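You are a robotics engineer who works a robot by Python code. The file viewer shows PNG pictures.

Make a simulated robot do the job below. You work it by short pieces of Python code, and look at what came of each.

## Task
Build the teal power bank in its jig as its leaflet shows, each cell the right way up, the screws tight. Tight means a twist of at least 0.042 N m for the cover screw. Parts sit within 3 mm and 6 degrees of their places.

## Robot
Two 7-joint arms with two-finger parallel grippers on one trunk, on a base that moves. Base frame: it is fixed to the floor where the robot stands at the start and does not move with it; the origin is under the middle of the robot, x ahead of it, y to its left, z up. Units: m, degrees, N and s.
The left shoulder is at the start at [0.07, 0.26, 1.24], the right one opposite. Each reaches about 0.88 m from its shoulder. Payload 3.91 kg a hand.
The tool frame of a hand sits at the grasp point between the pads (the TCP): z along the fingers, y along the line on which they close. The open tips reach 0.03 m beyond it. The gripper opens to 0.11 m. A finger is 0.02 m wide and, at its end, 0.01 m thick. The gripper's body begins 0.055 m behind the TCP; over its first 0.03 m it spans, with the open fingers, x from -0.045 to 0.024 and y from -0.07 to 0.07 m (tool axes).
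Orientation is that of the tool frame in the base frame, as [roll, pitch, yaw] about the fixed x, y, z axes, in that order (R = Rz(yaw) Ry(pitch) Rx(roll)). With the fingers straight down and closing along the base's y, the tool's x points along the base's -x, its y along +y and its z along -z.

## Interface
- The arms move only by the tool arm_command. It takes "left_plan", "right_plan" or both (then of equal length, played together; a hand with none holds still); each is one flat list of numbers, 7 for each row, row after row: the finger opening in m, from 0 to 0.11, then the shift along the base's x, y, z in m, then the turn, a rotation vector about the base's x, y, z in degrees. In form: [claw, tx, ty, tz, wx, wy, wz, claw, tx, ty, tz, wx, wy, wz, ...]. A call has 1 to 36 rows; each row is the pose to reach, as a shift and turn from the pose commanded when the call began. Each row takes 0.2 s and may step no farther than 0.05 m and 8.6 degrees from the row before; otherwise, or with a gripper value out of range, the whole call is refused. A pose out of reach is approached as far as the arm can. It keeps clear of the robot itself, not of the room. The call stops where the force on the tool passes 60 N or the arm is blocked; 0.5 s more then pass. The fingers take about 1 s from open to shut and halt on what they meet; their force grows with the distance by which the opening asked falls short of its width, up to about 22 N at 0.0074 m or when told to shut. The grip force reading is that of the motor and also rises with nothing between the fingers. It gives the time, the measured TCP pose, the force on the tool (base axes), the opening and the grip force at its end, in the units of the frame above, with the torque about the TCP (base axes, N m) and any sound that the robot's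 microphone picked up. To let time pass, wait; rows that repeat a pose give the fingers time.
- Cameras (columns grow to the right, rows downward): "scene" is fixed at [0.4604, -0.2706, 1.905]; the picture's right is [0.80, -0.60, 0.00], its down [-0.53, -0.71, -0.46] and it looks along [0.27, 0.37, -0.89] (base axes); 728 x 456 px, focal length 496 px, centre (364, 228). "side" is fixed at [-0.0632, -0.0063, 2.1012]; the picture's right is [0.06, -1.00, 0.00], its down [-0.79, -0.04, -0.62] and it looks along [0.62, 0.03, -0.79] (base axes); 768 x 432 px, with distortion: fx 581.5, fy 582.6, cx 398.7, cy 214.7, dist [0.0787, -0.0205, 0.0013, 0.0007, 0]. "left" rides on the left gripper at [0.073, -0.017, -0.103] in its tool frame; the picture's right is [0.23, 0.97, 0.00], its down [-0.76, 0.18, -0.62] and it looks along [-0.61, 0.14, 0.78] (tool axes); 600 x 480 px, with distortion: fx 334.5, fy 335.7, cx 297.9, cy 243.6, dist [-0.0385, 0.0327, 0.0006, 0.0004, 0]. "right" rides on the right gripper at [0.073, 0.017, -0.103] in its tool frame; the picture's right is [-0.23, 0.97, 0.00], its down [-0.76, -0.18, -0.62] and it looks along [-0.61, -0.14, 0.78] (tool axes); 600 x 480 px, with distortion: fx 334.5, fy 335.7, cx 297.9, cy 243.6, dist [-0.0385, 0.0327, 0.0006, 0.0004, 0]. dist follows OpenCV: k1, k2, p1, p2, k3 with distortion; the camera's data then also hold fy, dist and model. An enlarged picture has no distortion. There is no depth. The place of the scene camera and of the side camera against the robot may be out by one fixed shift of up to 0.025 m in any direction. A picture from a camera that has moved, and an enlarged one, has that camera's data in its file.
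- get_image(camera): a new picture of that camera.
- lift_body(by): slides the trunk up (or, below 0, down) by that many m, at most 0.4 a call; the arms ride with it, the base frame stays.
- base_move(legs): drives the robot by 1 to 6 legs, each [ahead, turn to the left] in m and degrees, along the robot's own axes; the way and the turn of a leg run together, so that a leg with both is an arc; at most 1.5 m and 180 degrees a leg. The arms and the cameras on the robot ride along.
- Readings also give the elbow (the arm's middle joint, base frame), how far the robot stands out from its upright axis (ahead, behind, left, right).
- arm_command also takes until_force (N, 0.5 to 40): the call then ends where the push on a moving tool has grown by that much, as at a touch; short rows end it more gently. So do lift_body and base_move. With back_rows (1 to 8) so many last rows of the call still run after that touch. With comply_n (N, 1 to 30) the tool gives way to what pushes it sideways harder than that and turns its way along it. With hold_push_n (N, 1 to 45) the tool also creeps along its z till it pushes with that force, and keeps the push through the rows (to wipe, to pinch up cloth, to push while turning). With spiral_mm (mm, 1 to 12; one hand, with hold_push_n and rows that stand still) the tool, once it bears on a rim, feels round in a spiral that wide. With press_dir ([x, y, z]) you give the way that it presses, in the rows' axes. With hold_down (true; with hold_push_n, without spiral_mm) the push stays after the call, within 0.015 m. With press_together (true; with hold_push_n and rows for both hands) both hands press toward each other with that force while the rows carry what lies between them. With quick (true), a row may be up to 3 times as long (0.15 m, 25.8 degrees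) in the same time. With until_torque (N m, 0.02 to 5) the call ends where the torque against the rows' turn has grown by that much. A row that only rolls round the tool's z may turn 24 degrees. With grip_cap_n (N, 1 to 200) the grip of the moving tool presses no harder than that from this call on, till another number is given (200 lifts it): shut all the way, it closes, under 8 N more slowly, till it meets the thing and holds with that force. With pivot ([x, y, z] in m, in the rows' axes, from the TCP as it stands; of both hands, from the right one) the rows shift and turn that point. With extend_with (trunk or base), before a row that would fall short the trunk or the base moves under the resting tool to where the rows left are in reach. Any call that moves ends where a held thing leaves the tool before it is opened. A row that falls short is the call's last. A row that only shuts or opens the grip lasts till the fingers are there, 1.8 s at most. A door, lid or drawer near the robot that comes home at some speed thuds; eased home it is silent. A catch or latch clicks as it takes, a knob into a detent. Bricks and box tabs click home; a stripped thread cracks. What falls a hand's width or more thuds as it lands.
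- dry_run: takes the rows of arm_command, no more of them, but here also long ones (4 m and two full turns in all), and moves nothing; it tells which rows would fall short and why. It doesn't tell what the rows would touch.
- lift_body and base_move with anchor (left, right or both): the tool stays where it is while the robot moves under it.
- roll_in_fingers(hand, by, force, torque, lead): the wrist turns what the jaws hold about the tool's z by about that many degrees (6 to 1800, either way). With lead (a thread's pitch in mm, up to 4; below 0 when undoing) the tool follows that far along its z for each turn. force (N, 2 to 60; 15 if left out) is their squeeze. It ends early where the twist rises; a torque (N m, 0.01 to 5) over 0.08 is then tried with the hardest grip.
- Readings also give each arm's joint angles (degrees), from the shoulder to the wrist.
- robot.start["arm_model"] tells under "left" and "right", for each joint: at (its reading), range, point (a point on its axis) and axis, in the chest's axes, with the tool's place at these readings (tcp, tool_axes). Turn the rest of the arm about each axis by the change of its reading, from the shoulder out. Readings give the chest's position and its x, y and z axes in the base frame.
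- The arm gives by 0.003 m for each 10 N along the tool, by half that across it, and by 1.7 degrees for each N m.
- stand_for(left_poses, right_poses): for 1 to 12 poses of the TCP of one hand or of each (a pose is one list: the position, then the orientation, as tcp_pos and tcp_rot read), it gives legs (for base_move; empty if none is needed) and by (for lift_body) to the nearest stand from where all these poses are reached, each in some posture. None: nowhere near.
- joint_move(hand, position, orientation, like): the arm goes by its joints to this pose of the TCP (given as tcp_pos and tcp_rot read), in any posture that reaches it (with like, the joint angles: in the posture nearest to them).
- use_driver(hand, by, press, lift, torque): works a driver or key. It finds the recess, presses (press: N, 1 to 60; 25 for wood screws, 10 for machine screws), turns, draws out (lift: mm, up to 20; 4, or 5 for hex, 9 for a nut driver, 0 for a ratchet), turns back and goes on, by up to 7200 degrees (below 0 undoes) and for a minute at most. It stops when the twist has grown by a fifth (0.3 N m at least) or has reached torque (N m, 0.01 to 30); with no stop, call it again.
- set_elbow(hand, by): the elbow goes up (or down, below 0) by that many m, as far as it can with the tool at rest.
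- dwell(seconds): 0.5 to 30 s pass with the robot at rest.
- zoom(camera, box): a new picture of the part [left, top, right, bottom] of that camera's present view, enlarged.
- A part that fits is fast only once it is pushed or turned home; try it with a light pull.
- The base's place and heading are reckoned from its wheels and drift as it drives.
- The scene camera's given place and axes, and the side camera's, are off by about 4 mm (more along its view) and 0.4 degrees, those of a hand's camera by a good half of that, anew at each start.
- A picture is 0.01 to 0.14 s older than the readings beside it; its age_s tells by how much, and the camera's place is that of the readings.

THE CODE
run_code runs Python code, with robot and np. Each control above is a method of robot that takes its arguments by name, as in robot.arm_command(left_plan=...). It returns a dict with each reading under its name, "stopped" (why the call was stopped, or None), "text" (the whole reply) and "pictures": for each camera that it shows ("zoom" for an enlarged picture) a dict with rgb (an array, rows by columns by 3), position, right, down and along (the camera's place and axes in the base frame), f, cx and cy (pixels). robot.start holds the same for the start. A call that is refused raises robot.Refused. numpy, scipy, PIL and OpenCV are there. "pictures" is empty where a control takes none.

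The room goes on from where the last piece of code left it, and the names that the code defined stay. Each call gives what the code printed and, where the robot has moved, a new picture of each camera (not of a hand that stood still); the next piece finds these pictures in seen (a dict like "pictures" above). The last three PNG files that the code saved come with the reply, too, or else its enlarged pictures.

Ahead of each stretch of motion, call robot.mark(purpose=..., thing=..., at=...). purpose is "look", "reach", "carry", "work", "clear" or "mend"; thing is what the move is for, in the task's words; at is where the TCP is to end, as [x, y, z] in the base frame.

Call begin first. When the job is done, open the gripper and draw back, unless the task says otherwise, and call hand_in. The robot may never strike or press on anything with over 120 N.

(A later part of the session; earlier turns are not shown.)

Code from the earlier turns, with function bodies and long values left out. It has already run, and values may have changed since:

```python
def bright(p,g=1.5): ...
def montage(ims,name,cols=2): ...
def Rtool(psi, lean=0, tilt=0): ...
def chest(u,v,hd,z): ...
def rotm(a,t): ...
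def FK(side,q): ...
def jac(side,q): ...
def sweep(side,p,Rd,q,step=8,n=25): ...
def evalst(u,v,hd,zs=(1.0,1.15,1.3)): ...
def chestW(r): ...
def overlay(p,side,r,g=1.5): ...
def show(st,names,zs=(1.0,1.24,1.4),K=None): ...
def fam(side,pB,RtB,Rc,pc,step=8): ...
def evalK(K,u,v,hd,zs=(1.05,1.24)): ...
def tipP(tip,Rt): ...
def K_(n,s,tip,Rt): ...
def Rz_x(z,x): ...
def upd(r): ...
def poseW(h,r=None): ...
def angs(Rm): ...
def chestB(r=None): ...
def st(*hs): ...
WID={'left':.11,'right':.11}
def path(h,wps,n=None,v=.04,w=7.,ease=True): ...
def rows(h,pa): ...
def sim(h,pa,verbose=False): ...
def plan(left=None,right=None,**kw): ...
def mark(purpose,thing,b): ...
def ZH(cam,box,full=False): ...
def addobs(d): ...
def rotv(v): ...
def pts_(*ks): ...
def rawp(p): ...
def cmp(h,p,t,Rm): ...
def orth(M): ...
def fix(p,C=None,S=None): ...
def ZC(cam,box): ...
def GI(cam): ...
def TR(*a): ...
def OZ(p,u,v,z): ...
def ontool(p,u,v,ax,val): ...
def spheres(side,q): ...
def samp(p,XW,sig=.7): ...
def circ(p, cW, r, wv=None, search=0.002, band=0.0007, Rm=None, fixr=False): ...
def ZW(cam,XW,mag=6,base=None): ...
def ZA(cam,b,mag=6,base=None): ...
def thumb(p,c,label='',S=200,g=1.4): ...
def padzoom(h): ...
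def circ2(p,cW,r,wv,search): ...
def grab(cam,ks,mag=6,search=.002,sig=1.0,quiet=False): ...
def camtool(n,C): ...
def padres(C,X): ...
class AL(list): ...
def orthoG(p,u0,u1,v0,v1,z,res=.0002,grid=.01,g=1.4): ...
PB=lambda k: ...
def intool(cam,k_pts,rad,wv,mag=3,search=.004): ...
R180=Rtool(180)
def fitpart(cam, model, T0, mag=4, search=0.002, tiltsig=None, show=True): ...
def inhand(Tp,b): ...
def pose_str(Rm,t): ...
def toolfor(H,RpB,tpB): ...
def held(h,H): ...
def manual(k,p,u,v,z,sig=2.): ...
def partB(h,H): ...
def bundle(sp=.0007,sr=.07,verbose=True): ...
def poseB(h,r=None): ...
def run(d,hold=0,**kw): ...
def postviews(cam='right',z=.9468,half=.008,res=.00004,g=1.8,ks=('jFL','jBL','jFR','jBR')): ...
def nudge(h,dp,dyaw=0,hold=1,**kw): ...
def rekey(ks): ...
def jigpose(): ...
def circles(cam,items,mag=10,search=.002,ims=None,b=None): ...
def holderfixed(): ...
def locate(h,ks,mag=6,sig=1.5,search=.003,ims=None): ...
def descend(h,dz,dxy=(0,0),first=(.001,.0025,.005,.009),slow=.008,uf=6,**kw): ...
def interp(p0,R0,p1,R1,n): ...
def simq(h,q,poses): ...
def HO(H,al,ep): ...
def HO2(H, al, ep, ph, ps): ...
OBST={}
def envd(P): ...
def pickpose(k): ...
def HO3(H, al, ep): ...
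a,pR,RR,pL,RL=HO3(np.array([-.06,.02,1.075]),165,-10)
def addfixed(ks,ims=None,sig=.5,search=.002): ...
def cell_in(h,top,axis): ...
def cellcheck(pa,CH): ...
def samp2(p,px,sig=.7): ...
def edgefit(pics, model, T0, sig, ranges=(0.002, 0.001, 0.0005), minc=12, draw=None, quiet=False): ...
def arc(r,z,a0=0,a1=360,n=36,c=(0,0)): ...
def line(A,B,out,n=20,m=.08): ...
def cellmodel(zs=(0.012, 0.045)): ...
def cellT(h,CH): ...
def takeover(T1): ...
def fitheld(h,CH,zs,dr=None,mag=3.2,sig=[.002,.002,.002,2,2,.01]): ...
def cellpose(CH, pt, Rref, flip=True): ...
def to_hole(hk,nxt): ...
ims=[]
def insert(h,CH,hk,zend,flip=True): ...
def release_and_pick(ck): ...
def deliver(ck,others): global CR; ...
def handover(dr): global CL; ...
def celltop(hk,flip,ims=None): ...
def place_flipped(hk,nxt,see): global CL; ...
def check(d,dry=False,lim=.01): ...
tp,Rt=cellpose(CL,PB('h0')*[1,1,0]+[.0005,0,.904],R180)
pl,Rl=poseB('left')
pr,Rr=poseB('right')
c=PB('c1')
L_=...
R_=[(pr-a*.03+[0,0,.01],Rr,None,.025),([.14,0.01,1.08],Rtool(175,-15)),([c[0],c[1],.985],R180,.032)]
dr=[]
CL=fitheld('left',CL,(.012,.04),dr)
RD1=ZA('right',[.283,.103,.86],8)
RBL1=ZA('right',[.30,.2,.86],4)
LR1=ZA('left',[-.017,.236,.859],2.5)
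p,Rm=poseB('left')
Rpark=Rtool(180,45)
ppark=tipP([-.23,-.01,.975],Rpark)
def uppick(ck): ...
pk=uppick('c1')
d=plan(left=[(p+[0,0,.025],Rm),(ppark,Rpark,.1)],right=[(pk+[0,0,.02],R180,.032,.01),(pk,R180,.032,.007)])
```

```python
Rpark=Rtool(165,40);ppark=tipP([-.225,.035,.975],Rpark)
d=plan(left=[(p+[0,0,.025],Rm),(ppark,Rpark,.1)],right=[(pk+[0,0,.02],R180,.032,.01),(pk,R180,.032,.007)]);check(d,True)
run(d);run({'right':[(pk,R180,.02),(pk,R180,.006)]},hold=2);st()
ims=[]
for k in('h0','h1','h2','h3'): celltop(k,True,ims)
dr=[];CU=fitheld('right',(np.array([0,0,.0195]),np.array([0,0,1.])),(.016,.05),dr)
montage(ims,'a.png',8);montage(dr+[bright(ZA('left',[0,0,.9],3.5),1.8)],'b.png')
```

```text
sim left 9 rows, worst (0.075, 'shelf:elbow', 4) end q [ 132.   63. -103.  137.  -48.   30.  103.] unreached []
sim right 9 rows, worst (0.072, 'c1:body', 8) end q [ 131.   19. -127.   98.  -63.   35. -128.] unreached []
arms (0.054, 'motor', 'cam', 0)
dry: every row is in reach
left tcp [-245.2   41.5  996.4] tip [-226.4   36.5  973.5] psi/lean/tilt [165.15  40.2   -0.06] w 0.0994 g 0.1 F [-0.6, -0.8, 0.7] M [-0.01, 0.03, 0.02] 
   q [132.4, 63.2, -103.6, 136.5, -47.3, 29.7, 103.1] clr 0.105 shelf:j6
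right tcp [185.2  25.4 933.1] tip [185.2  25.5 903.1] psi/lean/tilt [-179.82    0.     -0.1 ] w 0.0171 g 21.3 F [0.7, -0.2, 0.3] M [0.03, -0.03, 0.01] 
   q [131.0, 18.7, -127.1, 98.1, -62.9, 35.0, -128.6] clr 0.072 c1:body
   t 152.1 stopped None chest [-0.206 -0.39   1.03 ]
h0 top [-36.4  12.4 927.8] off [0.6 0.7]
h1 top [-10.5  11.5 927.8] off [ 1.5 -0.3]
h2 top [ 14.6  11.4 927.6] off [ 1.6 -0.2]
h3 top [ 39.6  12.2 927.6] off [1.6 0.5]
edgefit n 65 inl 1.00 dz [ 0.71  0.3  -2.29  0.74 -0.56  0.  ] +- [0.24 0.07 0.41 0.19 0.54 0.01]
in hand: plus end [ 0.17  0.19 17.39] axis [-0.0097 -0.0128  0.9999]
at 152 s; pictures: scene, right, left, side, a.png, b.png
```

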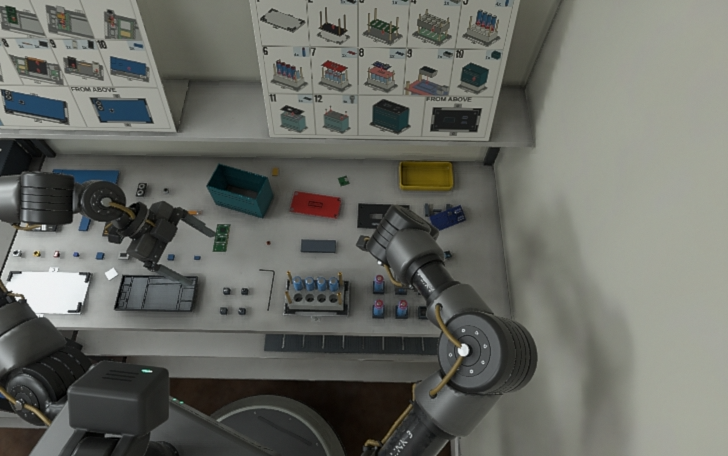

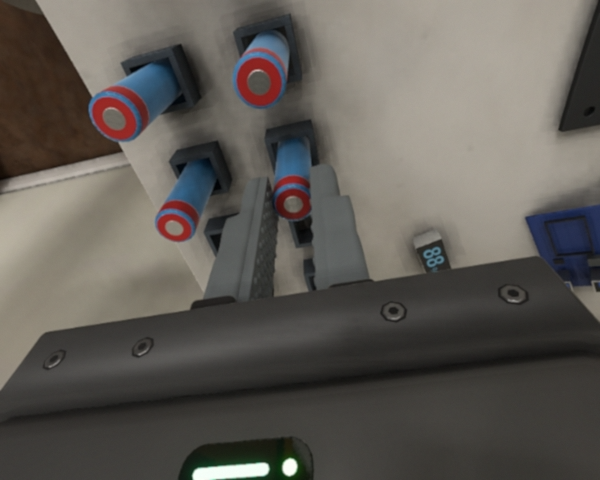

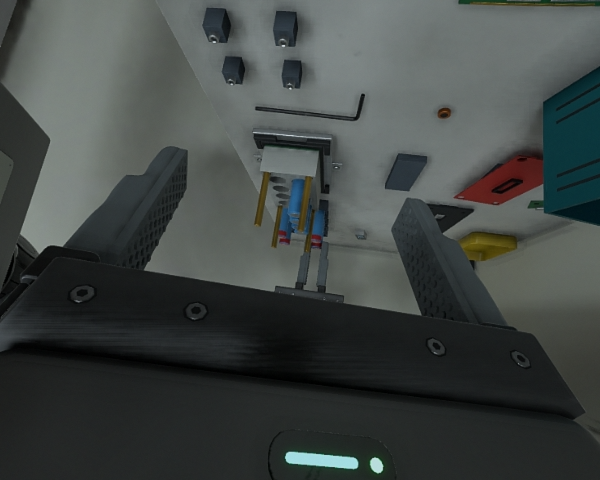

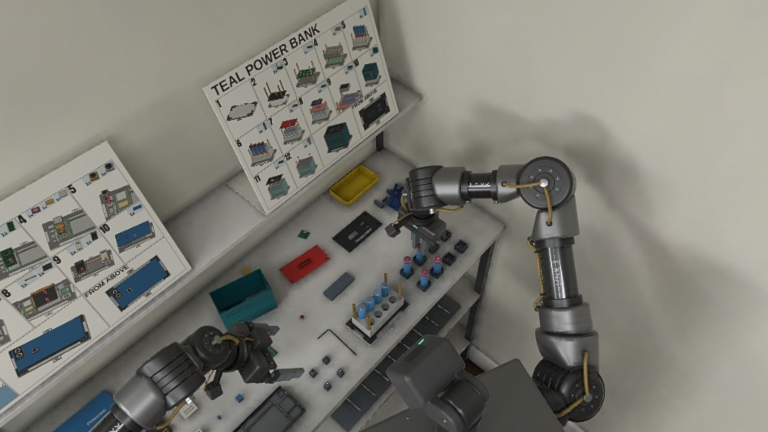

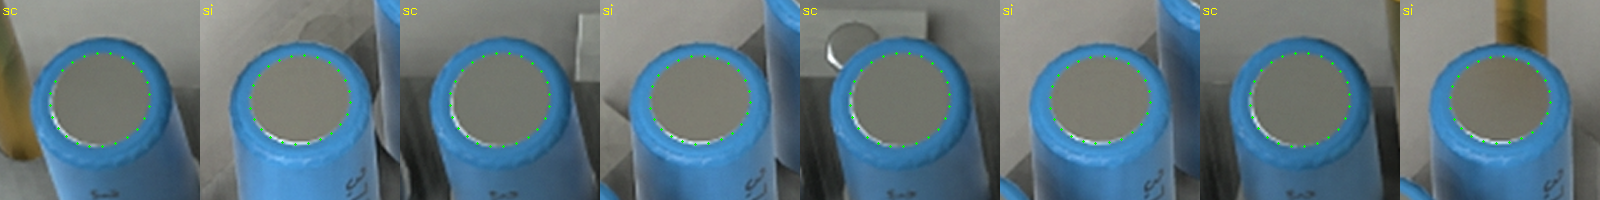

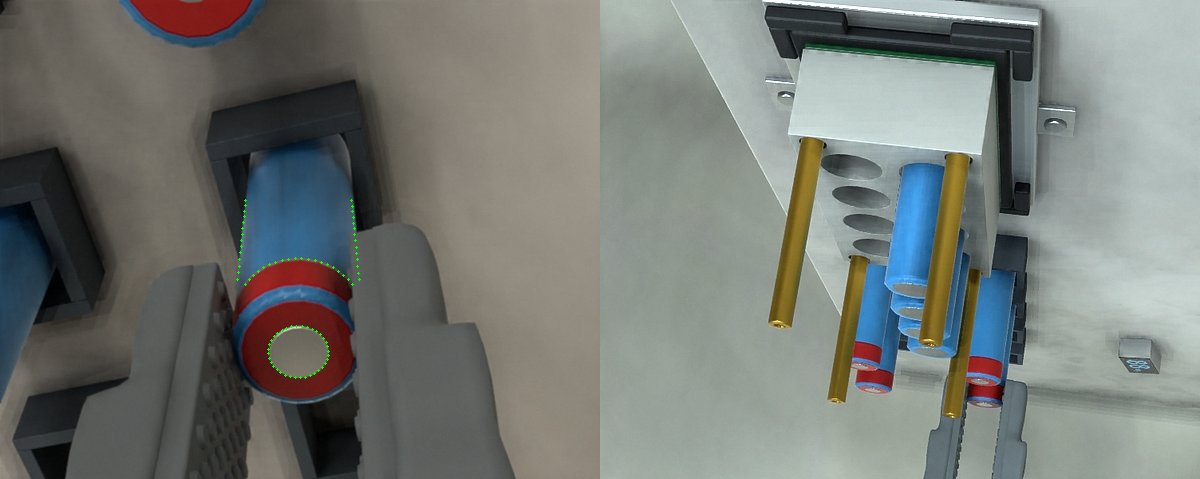

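```python
SIGU=[.002,.002,.0003,2,.15,.01]
def carry_up(ck,hk,others,see):
    global CU
    if others: locate('right',others,4,1.5,.003)
    CU=cell_in('right',PB(ck),np.array([0,0,-1.]));CU=(CU[0]*[1,0,1],CU[1]);print(CU);OBST.pop(ck,None)
    zl=.9015
    tp,Rt=cellpose(CU,PB(hk)*[1,1,0]+[0,0,.8945],R180,False);p,Rm=poseB('right')
    zt=tp[2]+.066
    mark('carry','cell',tp-[0,0,.018])
    d=plan(right=[(p+[0,0,.025],Rm,None,.02),([p[0]-.005,p[1],zt-.008],Rm),([p[0]-.035,(2*p[1]+tp[1])/3,zt+.006],Rm),([tp[0]+.008,tp[1],zt+.004],Rt),(tp+[0,0,.05],Rt,None,.025),(tp+[0,0,.015],Rt,None,.025),(tp,Rt,None,.008)]);check(d);cellcheck(d['right'][:-7],CU)
    run(d,hold=1);locate('right',see,4,1.5,.003)
    dr=[];CU=fitheld('right',CU,(.016,.058),dr,sig=SIGU);montage(dr,'b.png',1);st('right')
    p,Rm=poseB('right');print('offset',(PB(hk)-p-Rm@(CU[0]+CU[1]*.065))*1e3,'axis',Rm@CU[1])
carry_up('c1','h7',['c0','c4'],['h4','h5','h6','boltF','boltB'])
```

```text
located by 2 of 2
(array([-0.0006, -0.    ,  0.0186]), array([ 0.    , -0.0017,  1.    ]))
sim right 13 rows, worst (0.082, 'c5:body', 0) end q [ 135.   10. -110.  109.  -64.   38. -104.] unreached []
arms (0.19, 'body', 'cam', 11)
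cell clearance (np.float64(0.028), 'c0', 1)
located by 3 of 5
edgefit n 72 inl 0.90 dz [ 0.23  0.06 -0.25  0.38 -0.   -0.  ] +- [0.14 0.05 0.25 0.09 0.14 0.01]
in hand: plus end [-0.4   0.03 18.39] axis [-0.0004 -0.0097  1.    ]
right tcp [ 36.9 -14.1 977.6] tip [ 36.9 -14.  947.6] psi/lean/tilt [179.55  -0.08  -0.1 ] w 0.0171 g 22.5 F [0.0, 0.7, -0.5] M [0.02, 0.01, -0.02] 
   q [135.0, 10.7, -110.1, 109.3, -63.9, 37.8, -103.6] clr 0.083 jFR:body
   t 155.1 stopped None chest [-0.207 -0.391  1.03 ]
offset [ 0.8134  1.1678 -3.5428] axis [-0.0011 -0.008  -1.    ]
at 155 s; pictures: scene, right, side, b.png
```

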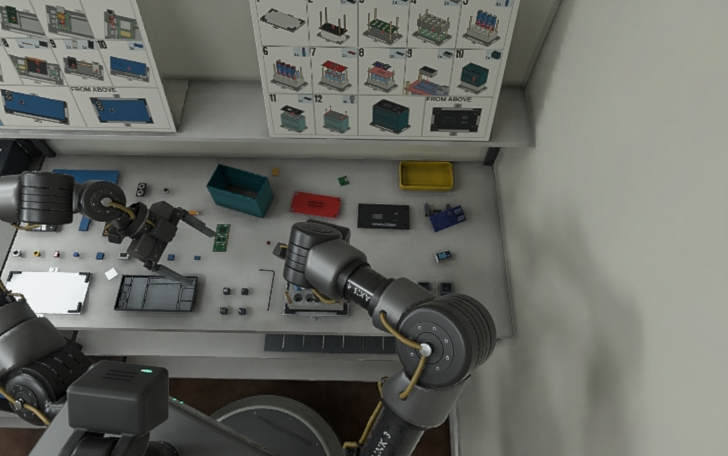

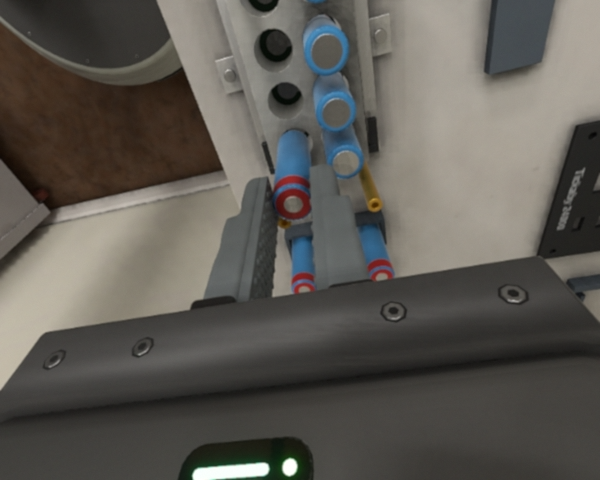

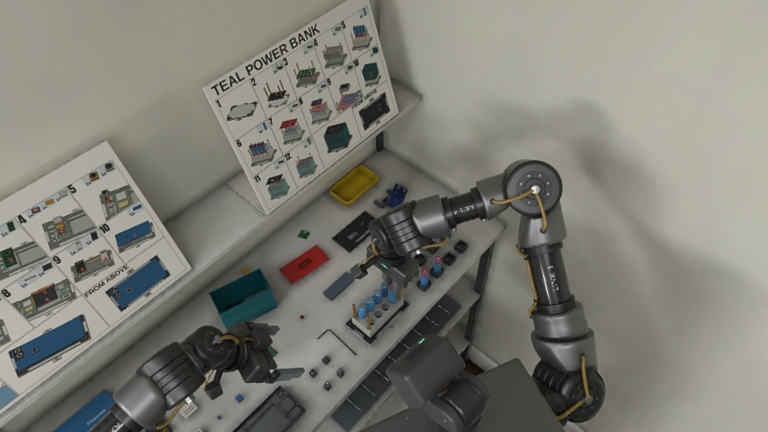

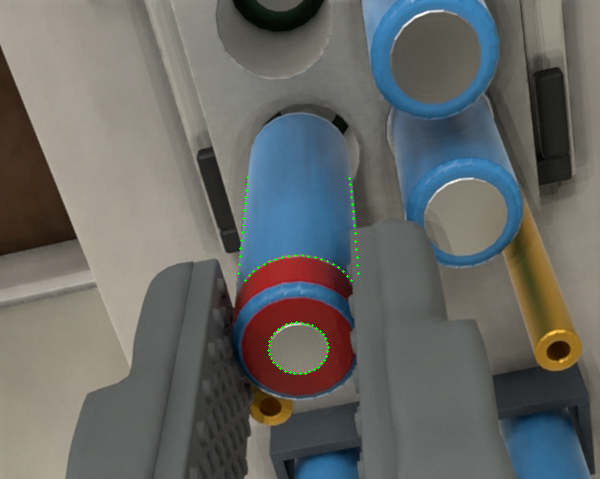

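```python
def drop_up(hk,nxt):
    p,Rm=poseB('right');low=p+Rm@(CU[0]+CU[1]*.065);e=(PB(hk)-low)*1e3
    r=descend('right',p[2]-.9608,e[:2],first=(.0006,.003,.006,.01),slow=.005,uf=4);p,Rm=poseB('right');print('tcp',p*1e3)
    assert p[2]<.9645,'not in'
    mark('clear','cell',p+[0,0,.03])
    run({'right':[(p,Rm,.026),(p,Rm,.03),(p,Rm,.03),(p+[0,0,.008],Rm,.03),(p+[0,0,.026],Rm,.032)]})
    OBST['in'+hk]=(PB(hk)*[1,1,0]+[-.009,-.009,.85],PB(hk)*[1,1,0]+[.009,.009,.927])
    if nxt:
        p,Rm=poseB('right');pk=uppick(nxt);mark('reach','cell',pk)
        d=plan(right=[([p[0]+.03,p[1],.995],R180),([pk[0]-.01,pk[1],.985],R180),(pk+[0,0,.025],R180,.032,.02),(pk,R180,.032,.012)]);check(d)
        run(d);run({'right':[(pk,R180,.02),(pk,R180,.006)]},hold=2);st('right');celltop(hk,False)
drop_up('h7','c5')
```

```text
STOPPED: stopped in row 4 (right hand): the force on the tool changed by as much as was asked; the commanded pose now l
tcp [ 37.3383 -13.4192 974.1878]
Traceback (most recent call last):
  File "code81", line 13, in <module>
    drop_up('h7','c5')
    ~~~~~~~^^^^^^^^^^^
  File "code81", line 5, in drop_up
    assert p[2]<.9645,'not in'
           ^^^^^^^^^^
AssertionError: not in
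at 156 s; pictures: scene, right, side
```

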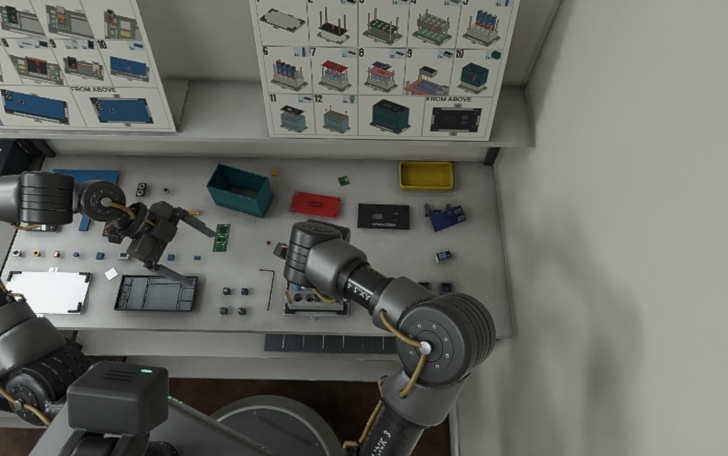

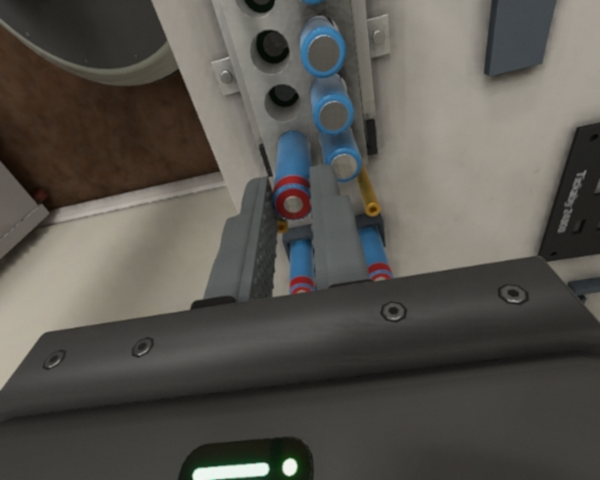

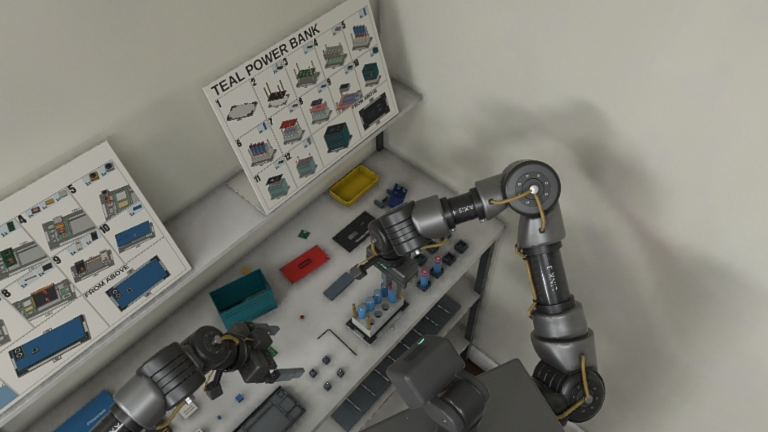

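```python
locate('right',['h5','h6','boltF','boltB'],4,1.5,.003);locate('left',['boltF','boltB','h4','h5','orange'],8,1.5,.003)
dr=[];CU=fitheld('right',CU,(.016,.058),dr,sig=SIGU);st('right')
p,Rm=poseB('right');print('offset',(PB('h7')-p-Rm@(CU[0]+CU[1]*.065))*1e3,'axis',Rm@CU[1])
h7=PB('h7');q1=ZA('right',h7,8);q2=ZA('left',h7+[0,0,.01],10);q3=ZA('side',h7,14);q4=ZA('scene',h7,14)
montage([orthoG(q1,.022,.054,-.03,.002,.8902,.00007,.002,1.6),bright(q2,1.8),bright(q3),bright(q4)],'a.png',2)
```

```text
located by 3 of 4
located by 4 of 5
edgefit n 77 inl 0.88 dz [ 0.11  0.03 -0.25 -0.1   0.    0.  ] +- [0.13 0.04 0.24 0.09 0.14 0.01]
in hand: plus end [-0.3   0.04 18.14] axis [-0.0013 -0.0091  1.    ]
right tcp [ 37.2 -12.6 974.3] tip [ 37.2 -12.5 944.3] psi/lean/tilt [179.55  -0.09  -0.11] w 0.0171 g 22.1 F [0.4, -0.2, 0.3] M [0.0, 0.03, 0.0] 
   q [134.5, 10.6, -110.3, 109.2, -63.9, 37.3, -103.6] clr 0.079 jFR:body
   t 156.4 stopped stopped in row 4 (right hand): the force on the tool changed by as much as was asked; the commanded pose now lies on the row's line, as far along as the tool got chest [-0.207 -0.391  1.03 ]
offset [ 0.6144 -0.365  -0.443 ] axis [-0.0003 -0.0072 -1.    ]
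at 156 s; pictures: a.png
```

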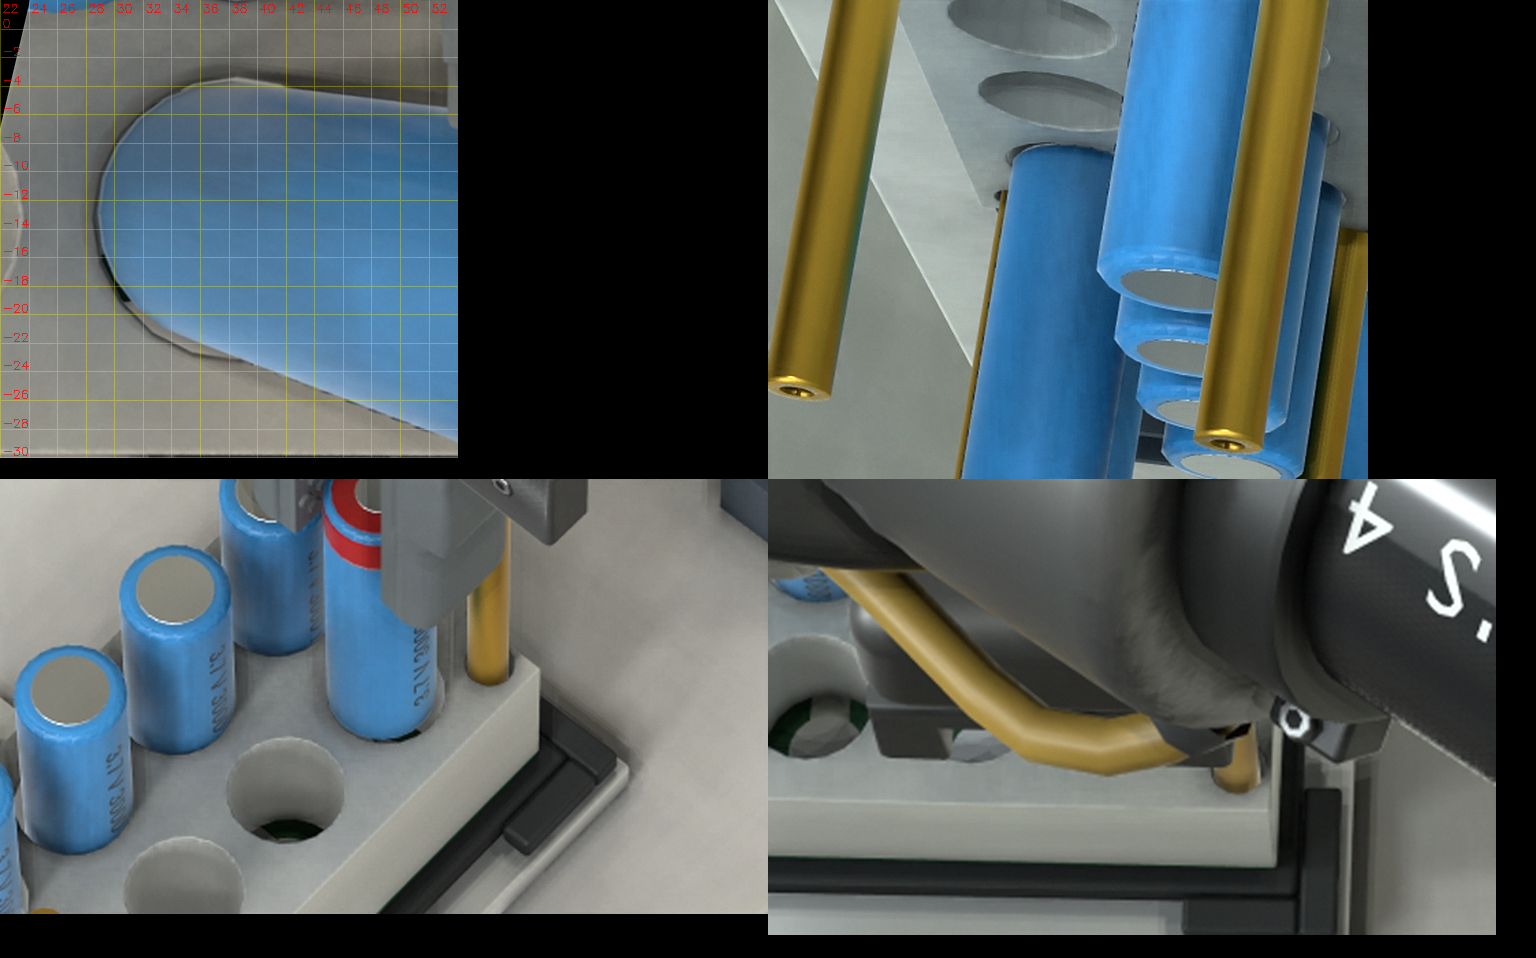

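```python
def drop_up(hk,nxt,pre=0.):
    p,Rm=poseB('right');low=p+Rm@(CU[0]+CU[1]*.065);e=(PB(hk)-low);q=p+[e[0]+.00015,e[1],0];w=WID['right'];dz=p[2]-.9608
    zs=[pre,pre]+[z for z in(.002,.005,.009,.0125,.015) if z<dz-.001]+[dz]
    r=run({'right':[(q-[0,0,z],Rm,w) for z in zs]},until_force=4);p,Rm=poseB('right');print('tcp',p*1e3)
    assert p[2]<.9645,'not in'
    mark('clear','cell',p+[0,0,.03])
    run({'right':[(p,Rm,.026),(p,Rm,.03),(p,Rm,.03),(p+[0,0,.008],Rm,.03),(p+[0,0,.026],Rm,.032)]})
    OBST['in'+hk]=(PB(hk)*[1,1,0]+[-.009,-.009,.85],PB(hk)*[1,1,0]+[.009,.009,.927])
    if nxt:
        p,Rm=poseB('right');pk=uppick(nxt);mark('reach','cell',pk)
        d=plan(right=[([p[0]+.03,p[1],.995],R180),([pk[0]-.01,pk[1],.985],R180),(pk+[0,0,.025],R180,.032,.02),(pk,R180,.032,.012)]);check(d)
        run(d);run({'right':[(pk,R180,.02),(pk,R180,.006)]},hold=2);st('right');celltop(hk,False)
mark('carry','cell',[.038,-.013,.961])
drop_up('h7','c5',-.0003)
```

```text
tcp [ 38.7867 -13.3057 960.3785]
sim right 9 rows, worst (0.053, 'wall:elbow', 8) end q [ 133.   26. -123.  111.  -66.   31. -123.] unreached []
arms (0.211, 'body', 'cam', 0)
right tcp [186.  -29.2 932.7] tip [185.9 -29.2 902.7] psi/lean/tilt [-179.92   -0.2     0.1 ] w 0.0171 g 22.5 F [-0.3, -0.1, -0.4] M [0.01, 0.04, -0.01] 
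   q [132.3, 26.5, -122.2, 110.9, -66.1, 31.0, -123.4] clr 0.052 wall:elbow
   t 163.2 stopped None chest [-0.207 -0.39   1.03 ]
h7 top [ 39.2 -13.5 927.8] off [ 1.1 -0.1]
at 163 s; pictures: scene, right, side, 705_zoom.png, 707_zoom.png
```

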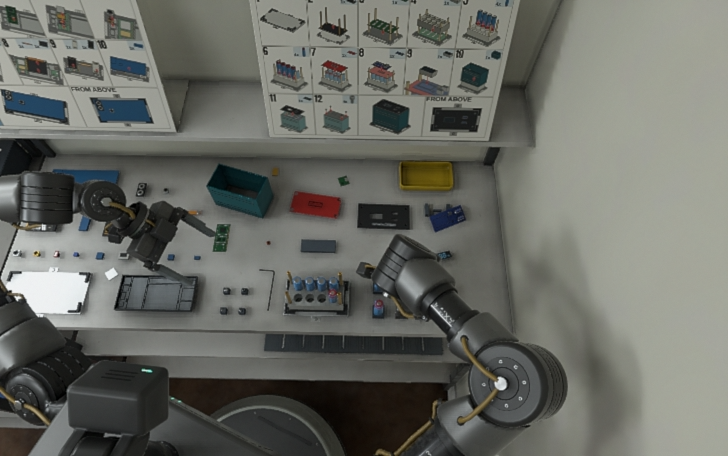

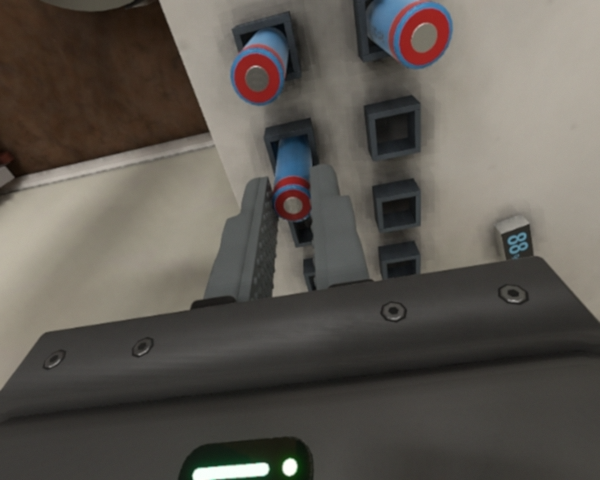

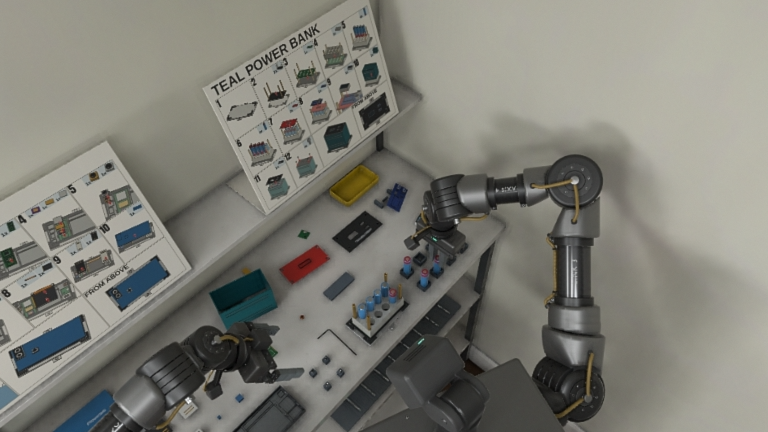

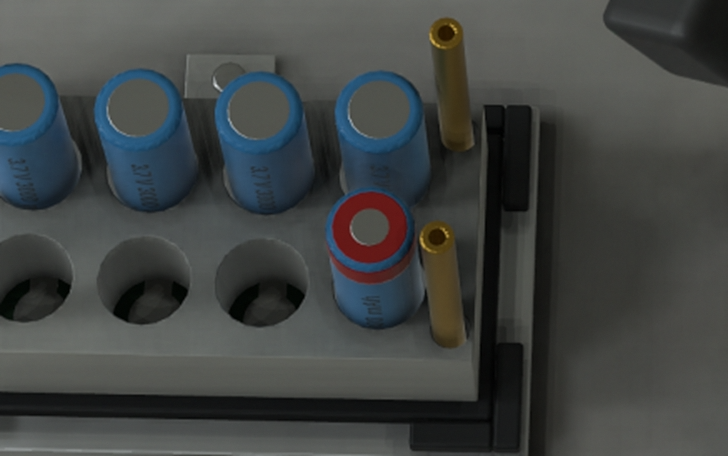

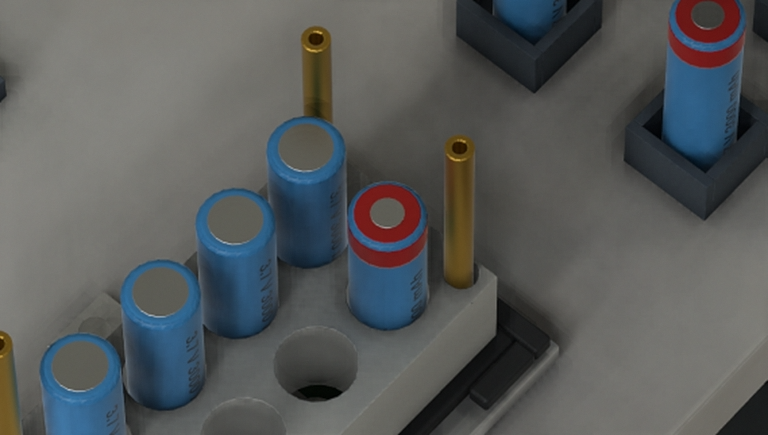

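```python
def fine_up(hk,see):
    global CU
    p,Rm=poseB('right');e=(PB(hk)-p-Rm@(CU[0]+CU[1]*.065))*1e3
    if np.hypot(e[0],e[1])>.45:
        nudge('right',[e[0],e[1],min(0,e[2]+1.8)]);locate('right',see,4,1.5,.003)
        p,Rm=poseB('right');print('offset now',(PB(hk)-p-Rm@(CU[0]+CU[1]*.065))*1e3)
see=['h4','h5','boltF','boltB']
carry_up('c5','h6',['c0','c4'],see);fine_up('h6',see);drop_up('h6','c0',.0003)
```

```text
located by 2 of 2
(array([ 0.0007, -0.    ,  0.0179]), array([-0.0035,  0.0018,  1.    ]))
sim right 13 rows, worst (0.054, 'wall:elbow', 0) end q [ 134.    8. -107.  108.  -66.   38. -102.] unreached []
arms (0.168, 'body', 'cam', 12)
cell clearance (np.float64(0.028), 'c4', 1)
located by 3 of 4
edgefit n 74 inl 0.78 dz [-0.99 -0.07 -0.35  0.27  0.04  0.  ] +- [0.14 0.05 0.26 0.09 0.14 0.01]
in hand: plus end [-0.32 -0.06 17.52] axis [-0.003  -0.0026  1.    ]
right tcp [ 14.  -13.1 977.7] tip [ 13.9 -13.1 947.7] psi/lean/tilt [-179.95   -0.2     0.  ] w 0.0171 g 21.8 F [-0.1, 0.0, -0.3] M [0.0, 0.0, 0.03] 
   q [134.0, 8.3, -107.2, 108.3, -65.3, 38.0, -101.8] clr 0.084 jBR:body
   t 166.5 stopped None chest [-0.207 -0.39   1.03 ]
offset [-1.0234  0.0218 -4.5176] axis [-0.0004 -0.0027 -1.    ]
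located by 3 of 4
offset now [ 0.3521 -0.2006 -1.6782]
tcp [ 13.1464 -12.8526 960.8531]
sim right 9 rows, worst (0.071, 'c0:body', 8) end q [ 129.   16. -120.  101.  -66.   33. -122.] unreached []
arms (0.185, 'body', 'cam', 0)
right tcp [135.7  25.3 933.7] tip [135.7  25.4 903.7] psi/lean/tilt [-179.82    0.     -0.2 ] w 0.0173 g 21.8 F [-0.3, 0.5, -0.2] M [0.0, 0.01, -0.01] 
   q [129.3, 16.1, -120.3, 101.0, -65.0, 33.3, -121.5] clr 0.072 c0:body
   t 174.2 stopped None chest [-0.207 -0.391  1.03 ]
h6 top [ 13.7 -13.6 927.8] off [ 0.5 -0.3]
at 174 s; pictures: scene, right, side, b.png
```

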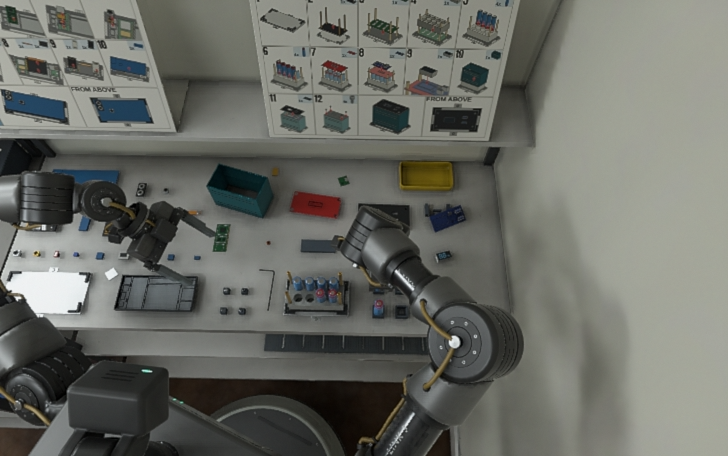

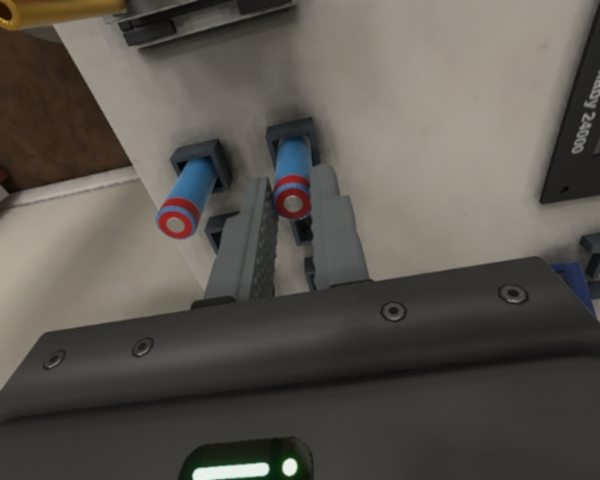

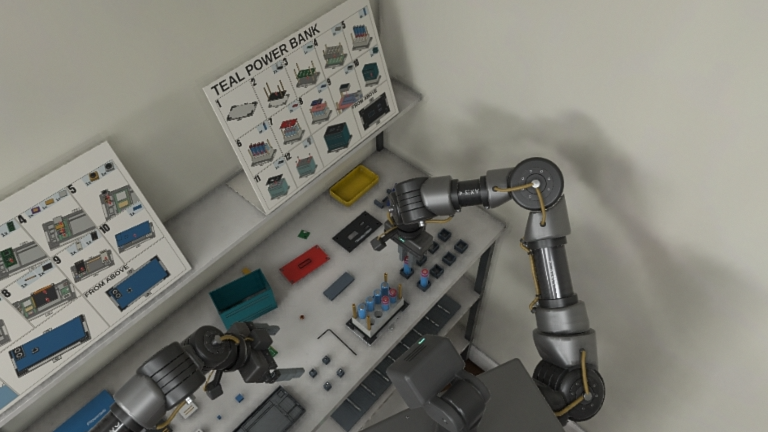

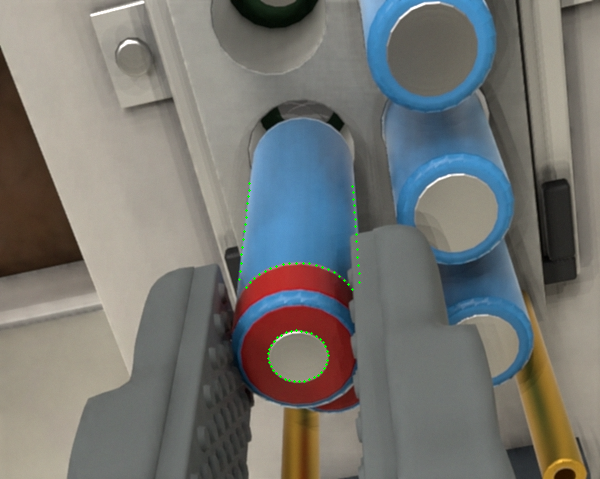

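```python
see=['h4','jFL','jBL','boltF','boltB']
carry_up('c0','h5',['c4'],see);fine_up('h5',see);drop_up('h5','c4',.0003)
```

```text
located by 1 of 1
(array([0.    , 0.    , 0.0198]), array([-0.    , -0.0035,  1.    ]))
sim right 13 rows, worst (0.08, 'jBR:body', 0) end q [ 133.    5. -104.  107.  -66.   38.  -99.] unreached []
arms (0.143, 'body', 'cam', 11)
cell clearance (np.float64(0.02), 'jBR', 5)
located by 4 of 5
edgefit n 75 inl 0.69 dz [-0.75 -0.14 -0.33 -0.16  0.04 -0.  ] +- [0.14 0.05 0.26 0.1  0.14 0.01]
in hand: plus end [-0.7  -0.15 19.48] axis [ 0.0007 -0.0009  1.    ]
right tcp [-12.2 -13.2 979.3] tip [-12.3 -13.1 949.3] psi/lean/tilt [-179.83   -0.05   -0.2 ] w 0.0173 g 21.7 F [0.5, 0.9, -0.5] M [0.03, 0.02, 0.0] 
   q [133.4, 5.4, -104.3, 107.5, -66.2, 37.8, -99.0] clr 0.089 jFL:body
   t 177.1 stopped None chest [-0.205 -0.39   1.029]
offset [-0.2323 -0.1102 -3.9539] axis [-0.0015  0.0026 -1.    ]
tcp [-12.1566 -13.3598 960.9135]
sim right 9 rows, worst (0.07, 'wall:elbow', 8) end q [ 130.   23. -115.  114.  -67.   30. -114.] unreached []
arms (0.161, 'body', 'cam', 0)
right tcp [135.9 -29.2 933.3] tip [135.9 -29.4 903.3] psi/lean/tilt [-179.82   -0.      0.3 ] w 0.0172 g 22.1 F [0.2, 0.2, 0.5] M [0.01, -0.04, 0.0] 
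   q [130.0, 22.6, -115.2, 113.5, -67.7, 30.6, -115.1] clr 0.070 wall:elbow
   t 184.5 stopped None chest [-0.205 -0.39   1.03 ]
h5 top [-11.5 -12.9 928.1] off [0.4 0.3]
at 185 s; pictures: scene, right, side, b.png
```

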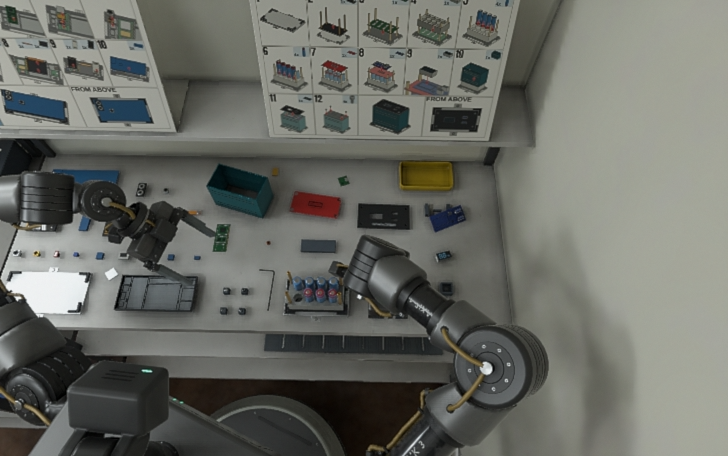

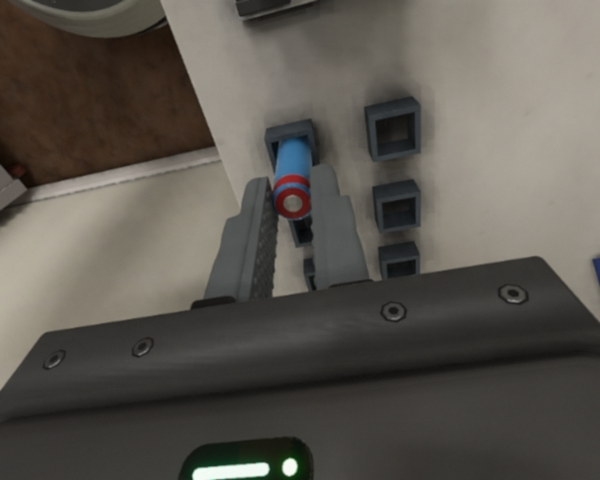

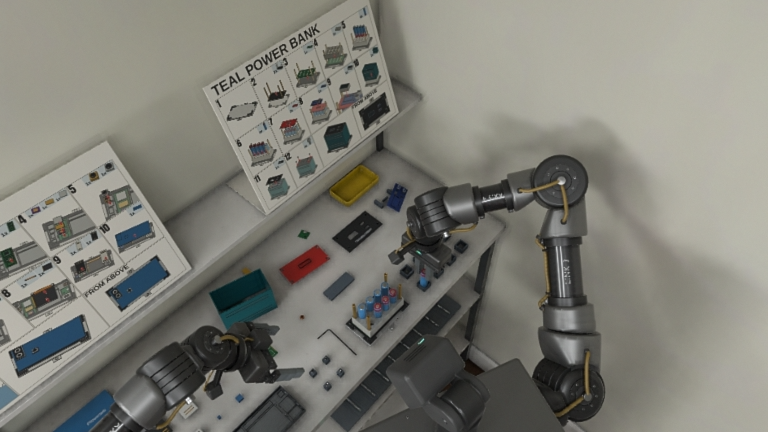

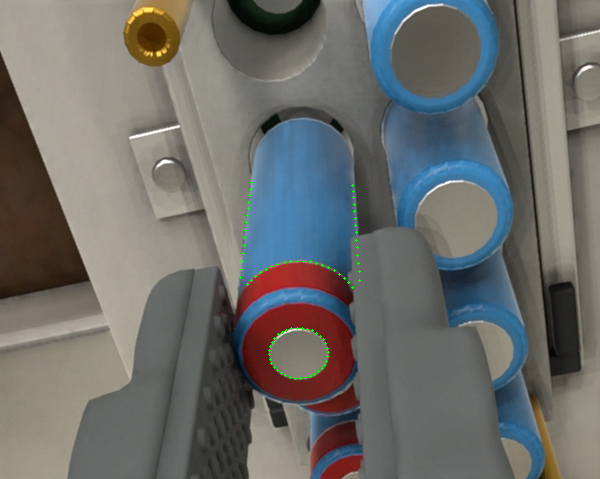

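```python
see=['jFL','jBL','boltF','boltB']
carry_up('c4','h4',[],see);fine_up('h4',see);drop_up('h4',None,.0003);st('right')
rc=np.mean([PB(k) for k in('rFL','rFR','rBL','rBR')],0);dd=PB('rFR')+PB('rBR')-PB('rFL')-PB('rBL');ry=np.degrees(np.arctan2(dd[1],dd[0]));print(rc,ry)
Rc,pc=chestB()
for hd_ in(66.2,72,76):
  for ln in(45,50,55,58):
    Rt=Rtool(180+ry,-ln);tip=rc*[1,1,0]+[0,0,.8585]
    show((pc[0],pc[1],hd_),None,zs=(1.03,),K=[('red%d_%d'%(hd_,ln),'right',tipP(tip,Rt),Rt)])
```

```text
(array([ 0.0002, -0.    ,  0.0185]), array([0.    , 0.0052, 1.    ]))
sim right 13 rows, worst (0.072, 'wall:elbow', 0) end q [ 132.    2. -102.  106.  -67.   38.  -97.] unreached []
arms (0.118, 'body', 'cam', 12)
cell clearance (np.float64(0.016), 'jFR', 5)
located by 3 of 4
edgefit n 65 inl 0.95 dz [-0.08 -0.02 -0.21  0.11 -0.01  0.  ] +- [0.13 0.05 0.25 0.12 0.14 0.01]
in hand: plus end [ 0.09 -0.03 18.29] axis [-0.0008  0.0028  1.    ]
right tcp [-36.1 -11.8 976.9] tip [-36.1 -12.  946.9] psi/lean/tilt [-179.81   -0.03    0.42] w 0.0172 g 23.1 F [-0.4, 0.1, -0.7] M [-0.03, 0.01, 0.02] 
   q [134.4, 2.0, -105.3, 106.1, -63.1, 39.1, -96.3] clr 0.082 jBL:body
   t 187.5 stopped None chest [-0.207 -0.391  1.03 ]
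offset [-0.6527 -0.9511 -2.6536] axis [ 0.0004 -0.0044 -1.    ]
located by 3 of 4
offset now [ 0.7641  0.2739 -2.2817]
tcp [-36.617  -13.0936 960.7183]
right tcp [-37.2 -13.4 986.8] tip [-37.2 -13.5 956.8] psi/lean/tilt [179.88  -0.     0.2 ] w 0.0321 g 0.1 F [0.8, -0.6, 0.5] M [0.02, -0.03, 0.0] 
   q [135.3, 2.0, -104.5, 105.6, -63.9, 40.4, -96.3] clr 0.091 jBL:body
   t 191.8 stopped None chest [-0.207 -0.391  1.03 ]
[-0.0175  0.2328  0.8594] -8.251898437419502
red66_45 1.03 21 [95, -19, -124, 5, -67, 80, -150] 9 shelf:j5 | [98, -6, -106, 32, -59, 59, -139] 13 shelf:j5 | [103, 0, -122, 49, -22, 59, -107] 38 shelf:j5 | [105, -2, -143, 50, 19, 59, -75] 42 shelf:j6
red66_50 1.03 22 [94, -16, -118, 7, -67, 78, -152] 15 shelf:j5 | [97, -2, -104, 37, -51, 58, -134] 27 shelf:j5 | [101, 2, -123, 51, -13, 60, -101] 35 bench:body | [102, -1, -143, 48, 28, 59, -70] 35 bench:body
red66_55 1.03 24 [92, -16, -117, 4, -65, 82, -153] 17 jFR:elbow | [94, -1, -100, 35, -53, 59, -138] 26 bench:body | [98, 4, -120, 50, -9, 60, -101] 26 bench:body | [99, 0, -143, 44, 37, 59, -64] 26 bench:body
red66_58 1.03 25 [92, -15, -114, 5, -65, 82, -153] 17 jFR:elbow | [93, 1, -100, 39, -47, 60, -132] 20 bench:motor | [97, 5, -122, 50, -1, 61, -96] 20 bench:motor | [96, 0, -143, 40, 44, 60, -59] 20 bench:motor
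red72_45 1.03 19 [93, 3, -78, 34, -81, 33, -154] -5 shelf:j5 | [98, 10, -99, 52, -55, 46, -130] 12 shelf:j5 | [105, 11, -121, 61, -23, 52, -106] 32 shelf:j5 | [110, 7, -142, 63, 12, 53, -82] 41 shelf:j6
red72_50 1.03 20 [91, 5, -76, 36, -79, 35, -154] 9 shelf:j5 | [96, 12, -97, 53, -52, 47, -130] 24 shelf:j5 | [102, 13, -119, 62, -19, 53, -105] 35 bench:body | [107, 9, -144, 61, 21, 52, -77] 35 bench:body
red72_55 1.03 22 [88, 6, -71, 33, -80, 36, -158] 19 shelf:j5 | [93, 14, -95, 54, -49, 49, -129] 26 bench:body | [101, 15, -120, 62, -10, 54, -101] 26 bench:body | [105, 9, -145, 59, 31, 52, -72] 26 bench:body
red72_58 1.03 22 [87, 7, -71, 34, -79, 38, -158] 20 bench:motor | [92, 15, -94, 54, -47, 50, -129] 20 bench:motor | [99, 16, -119, 62, -8, 54, -100] 20 bench:motor | [103, 10, -143, 59, 33, 52, -72] 20 bench:motor
red76_45 1.03 19 [89, 13, -70, 48, -81, 25, -147] -2 shelf:j5 | [97, 18, -97, 61, -55, 41, -127] 10 shelf:j5 | [106, 18, -121, 68, -23, 48, -105] 28 shelf:j5 | [112, 13, -144, 69, 11, 49, -83] 38 shelf:j5
red76_50 1.03 19 [87, 15, -68, 49, -78, 28, -147] 12 shelf:j5 | [95, 20, -95, 62, -52, 43, -127] 24 shelf:j5 | [104, 20, -119, 69, -19, 49, -105] 35 bench:body | [110, 15, -142, 69, 15, 49, -82] 35 bench:body
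red76_55 1.03 21 [84, 15, -62, 48, -80, 27, -150] 25 shelf:j5 | [91, 21, -89, 61, -53, 43, -130] 26 bench:body | [101, 22, -117, 69, -16, 50, -104] 26 bench:body | [107, 16, -144, 68, 24, 49, -78] 26 bench:body
red76_58 1.03 21 [82, 16, -62, 48, -78, 29, -151] 20 bench:motor | [89, 22, -88, 61, -51, 44, -130] 20 bench:motor | [99, 23, -116, 68, -13, 50, -104] 20 bench:motor | [106, 17, -143, 67, 27, 49, -78] 20 bench:motor
at 192 s; pictures: scene, right, side, b.png
```

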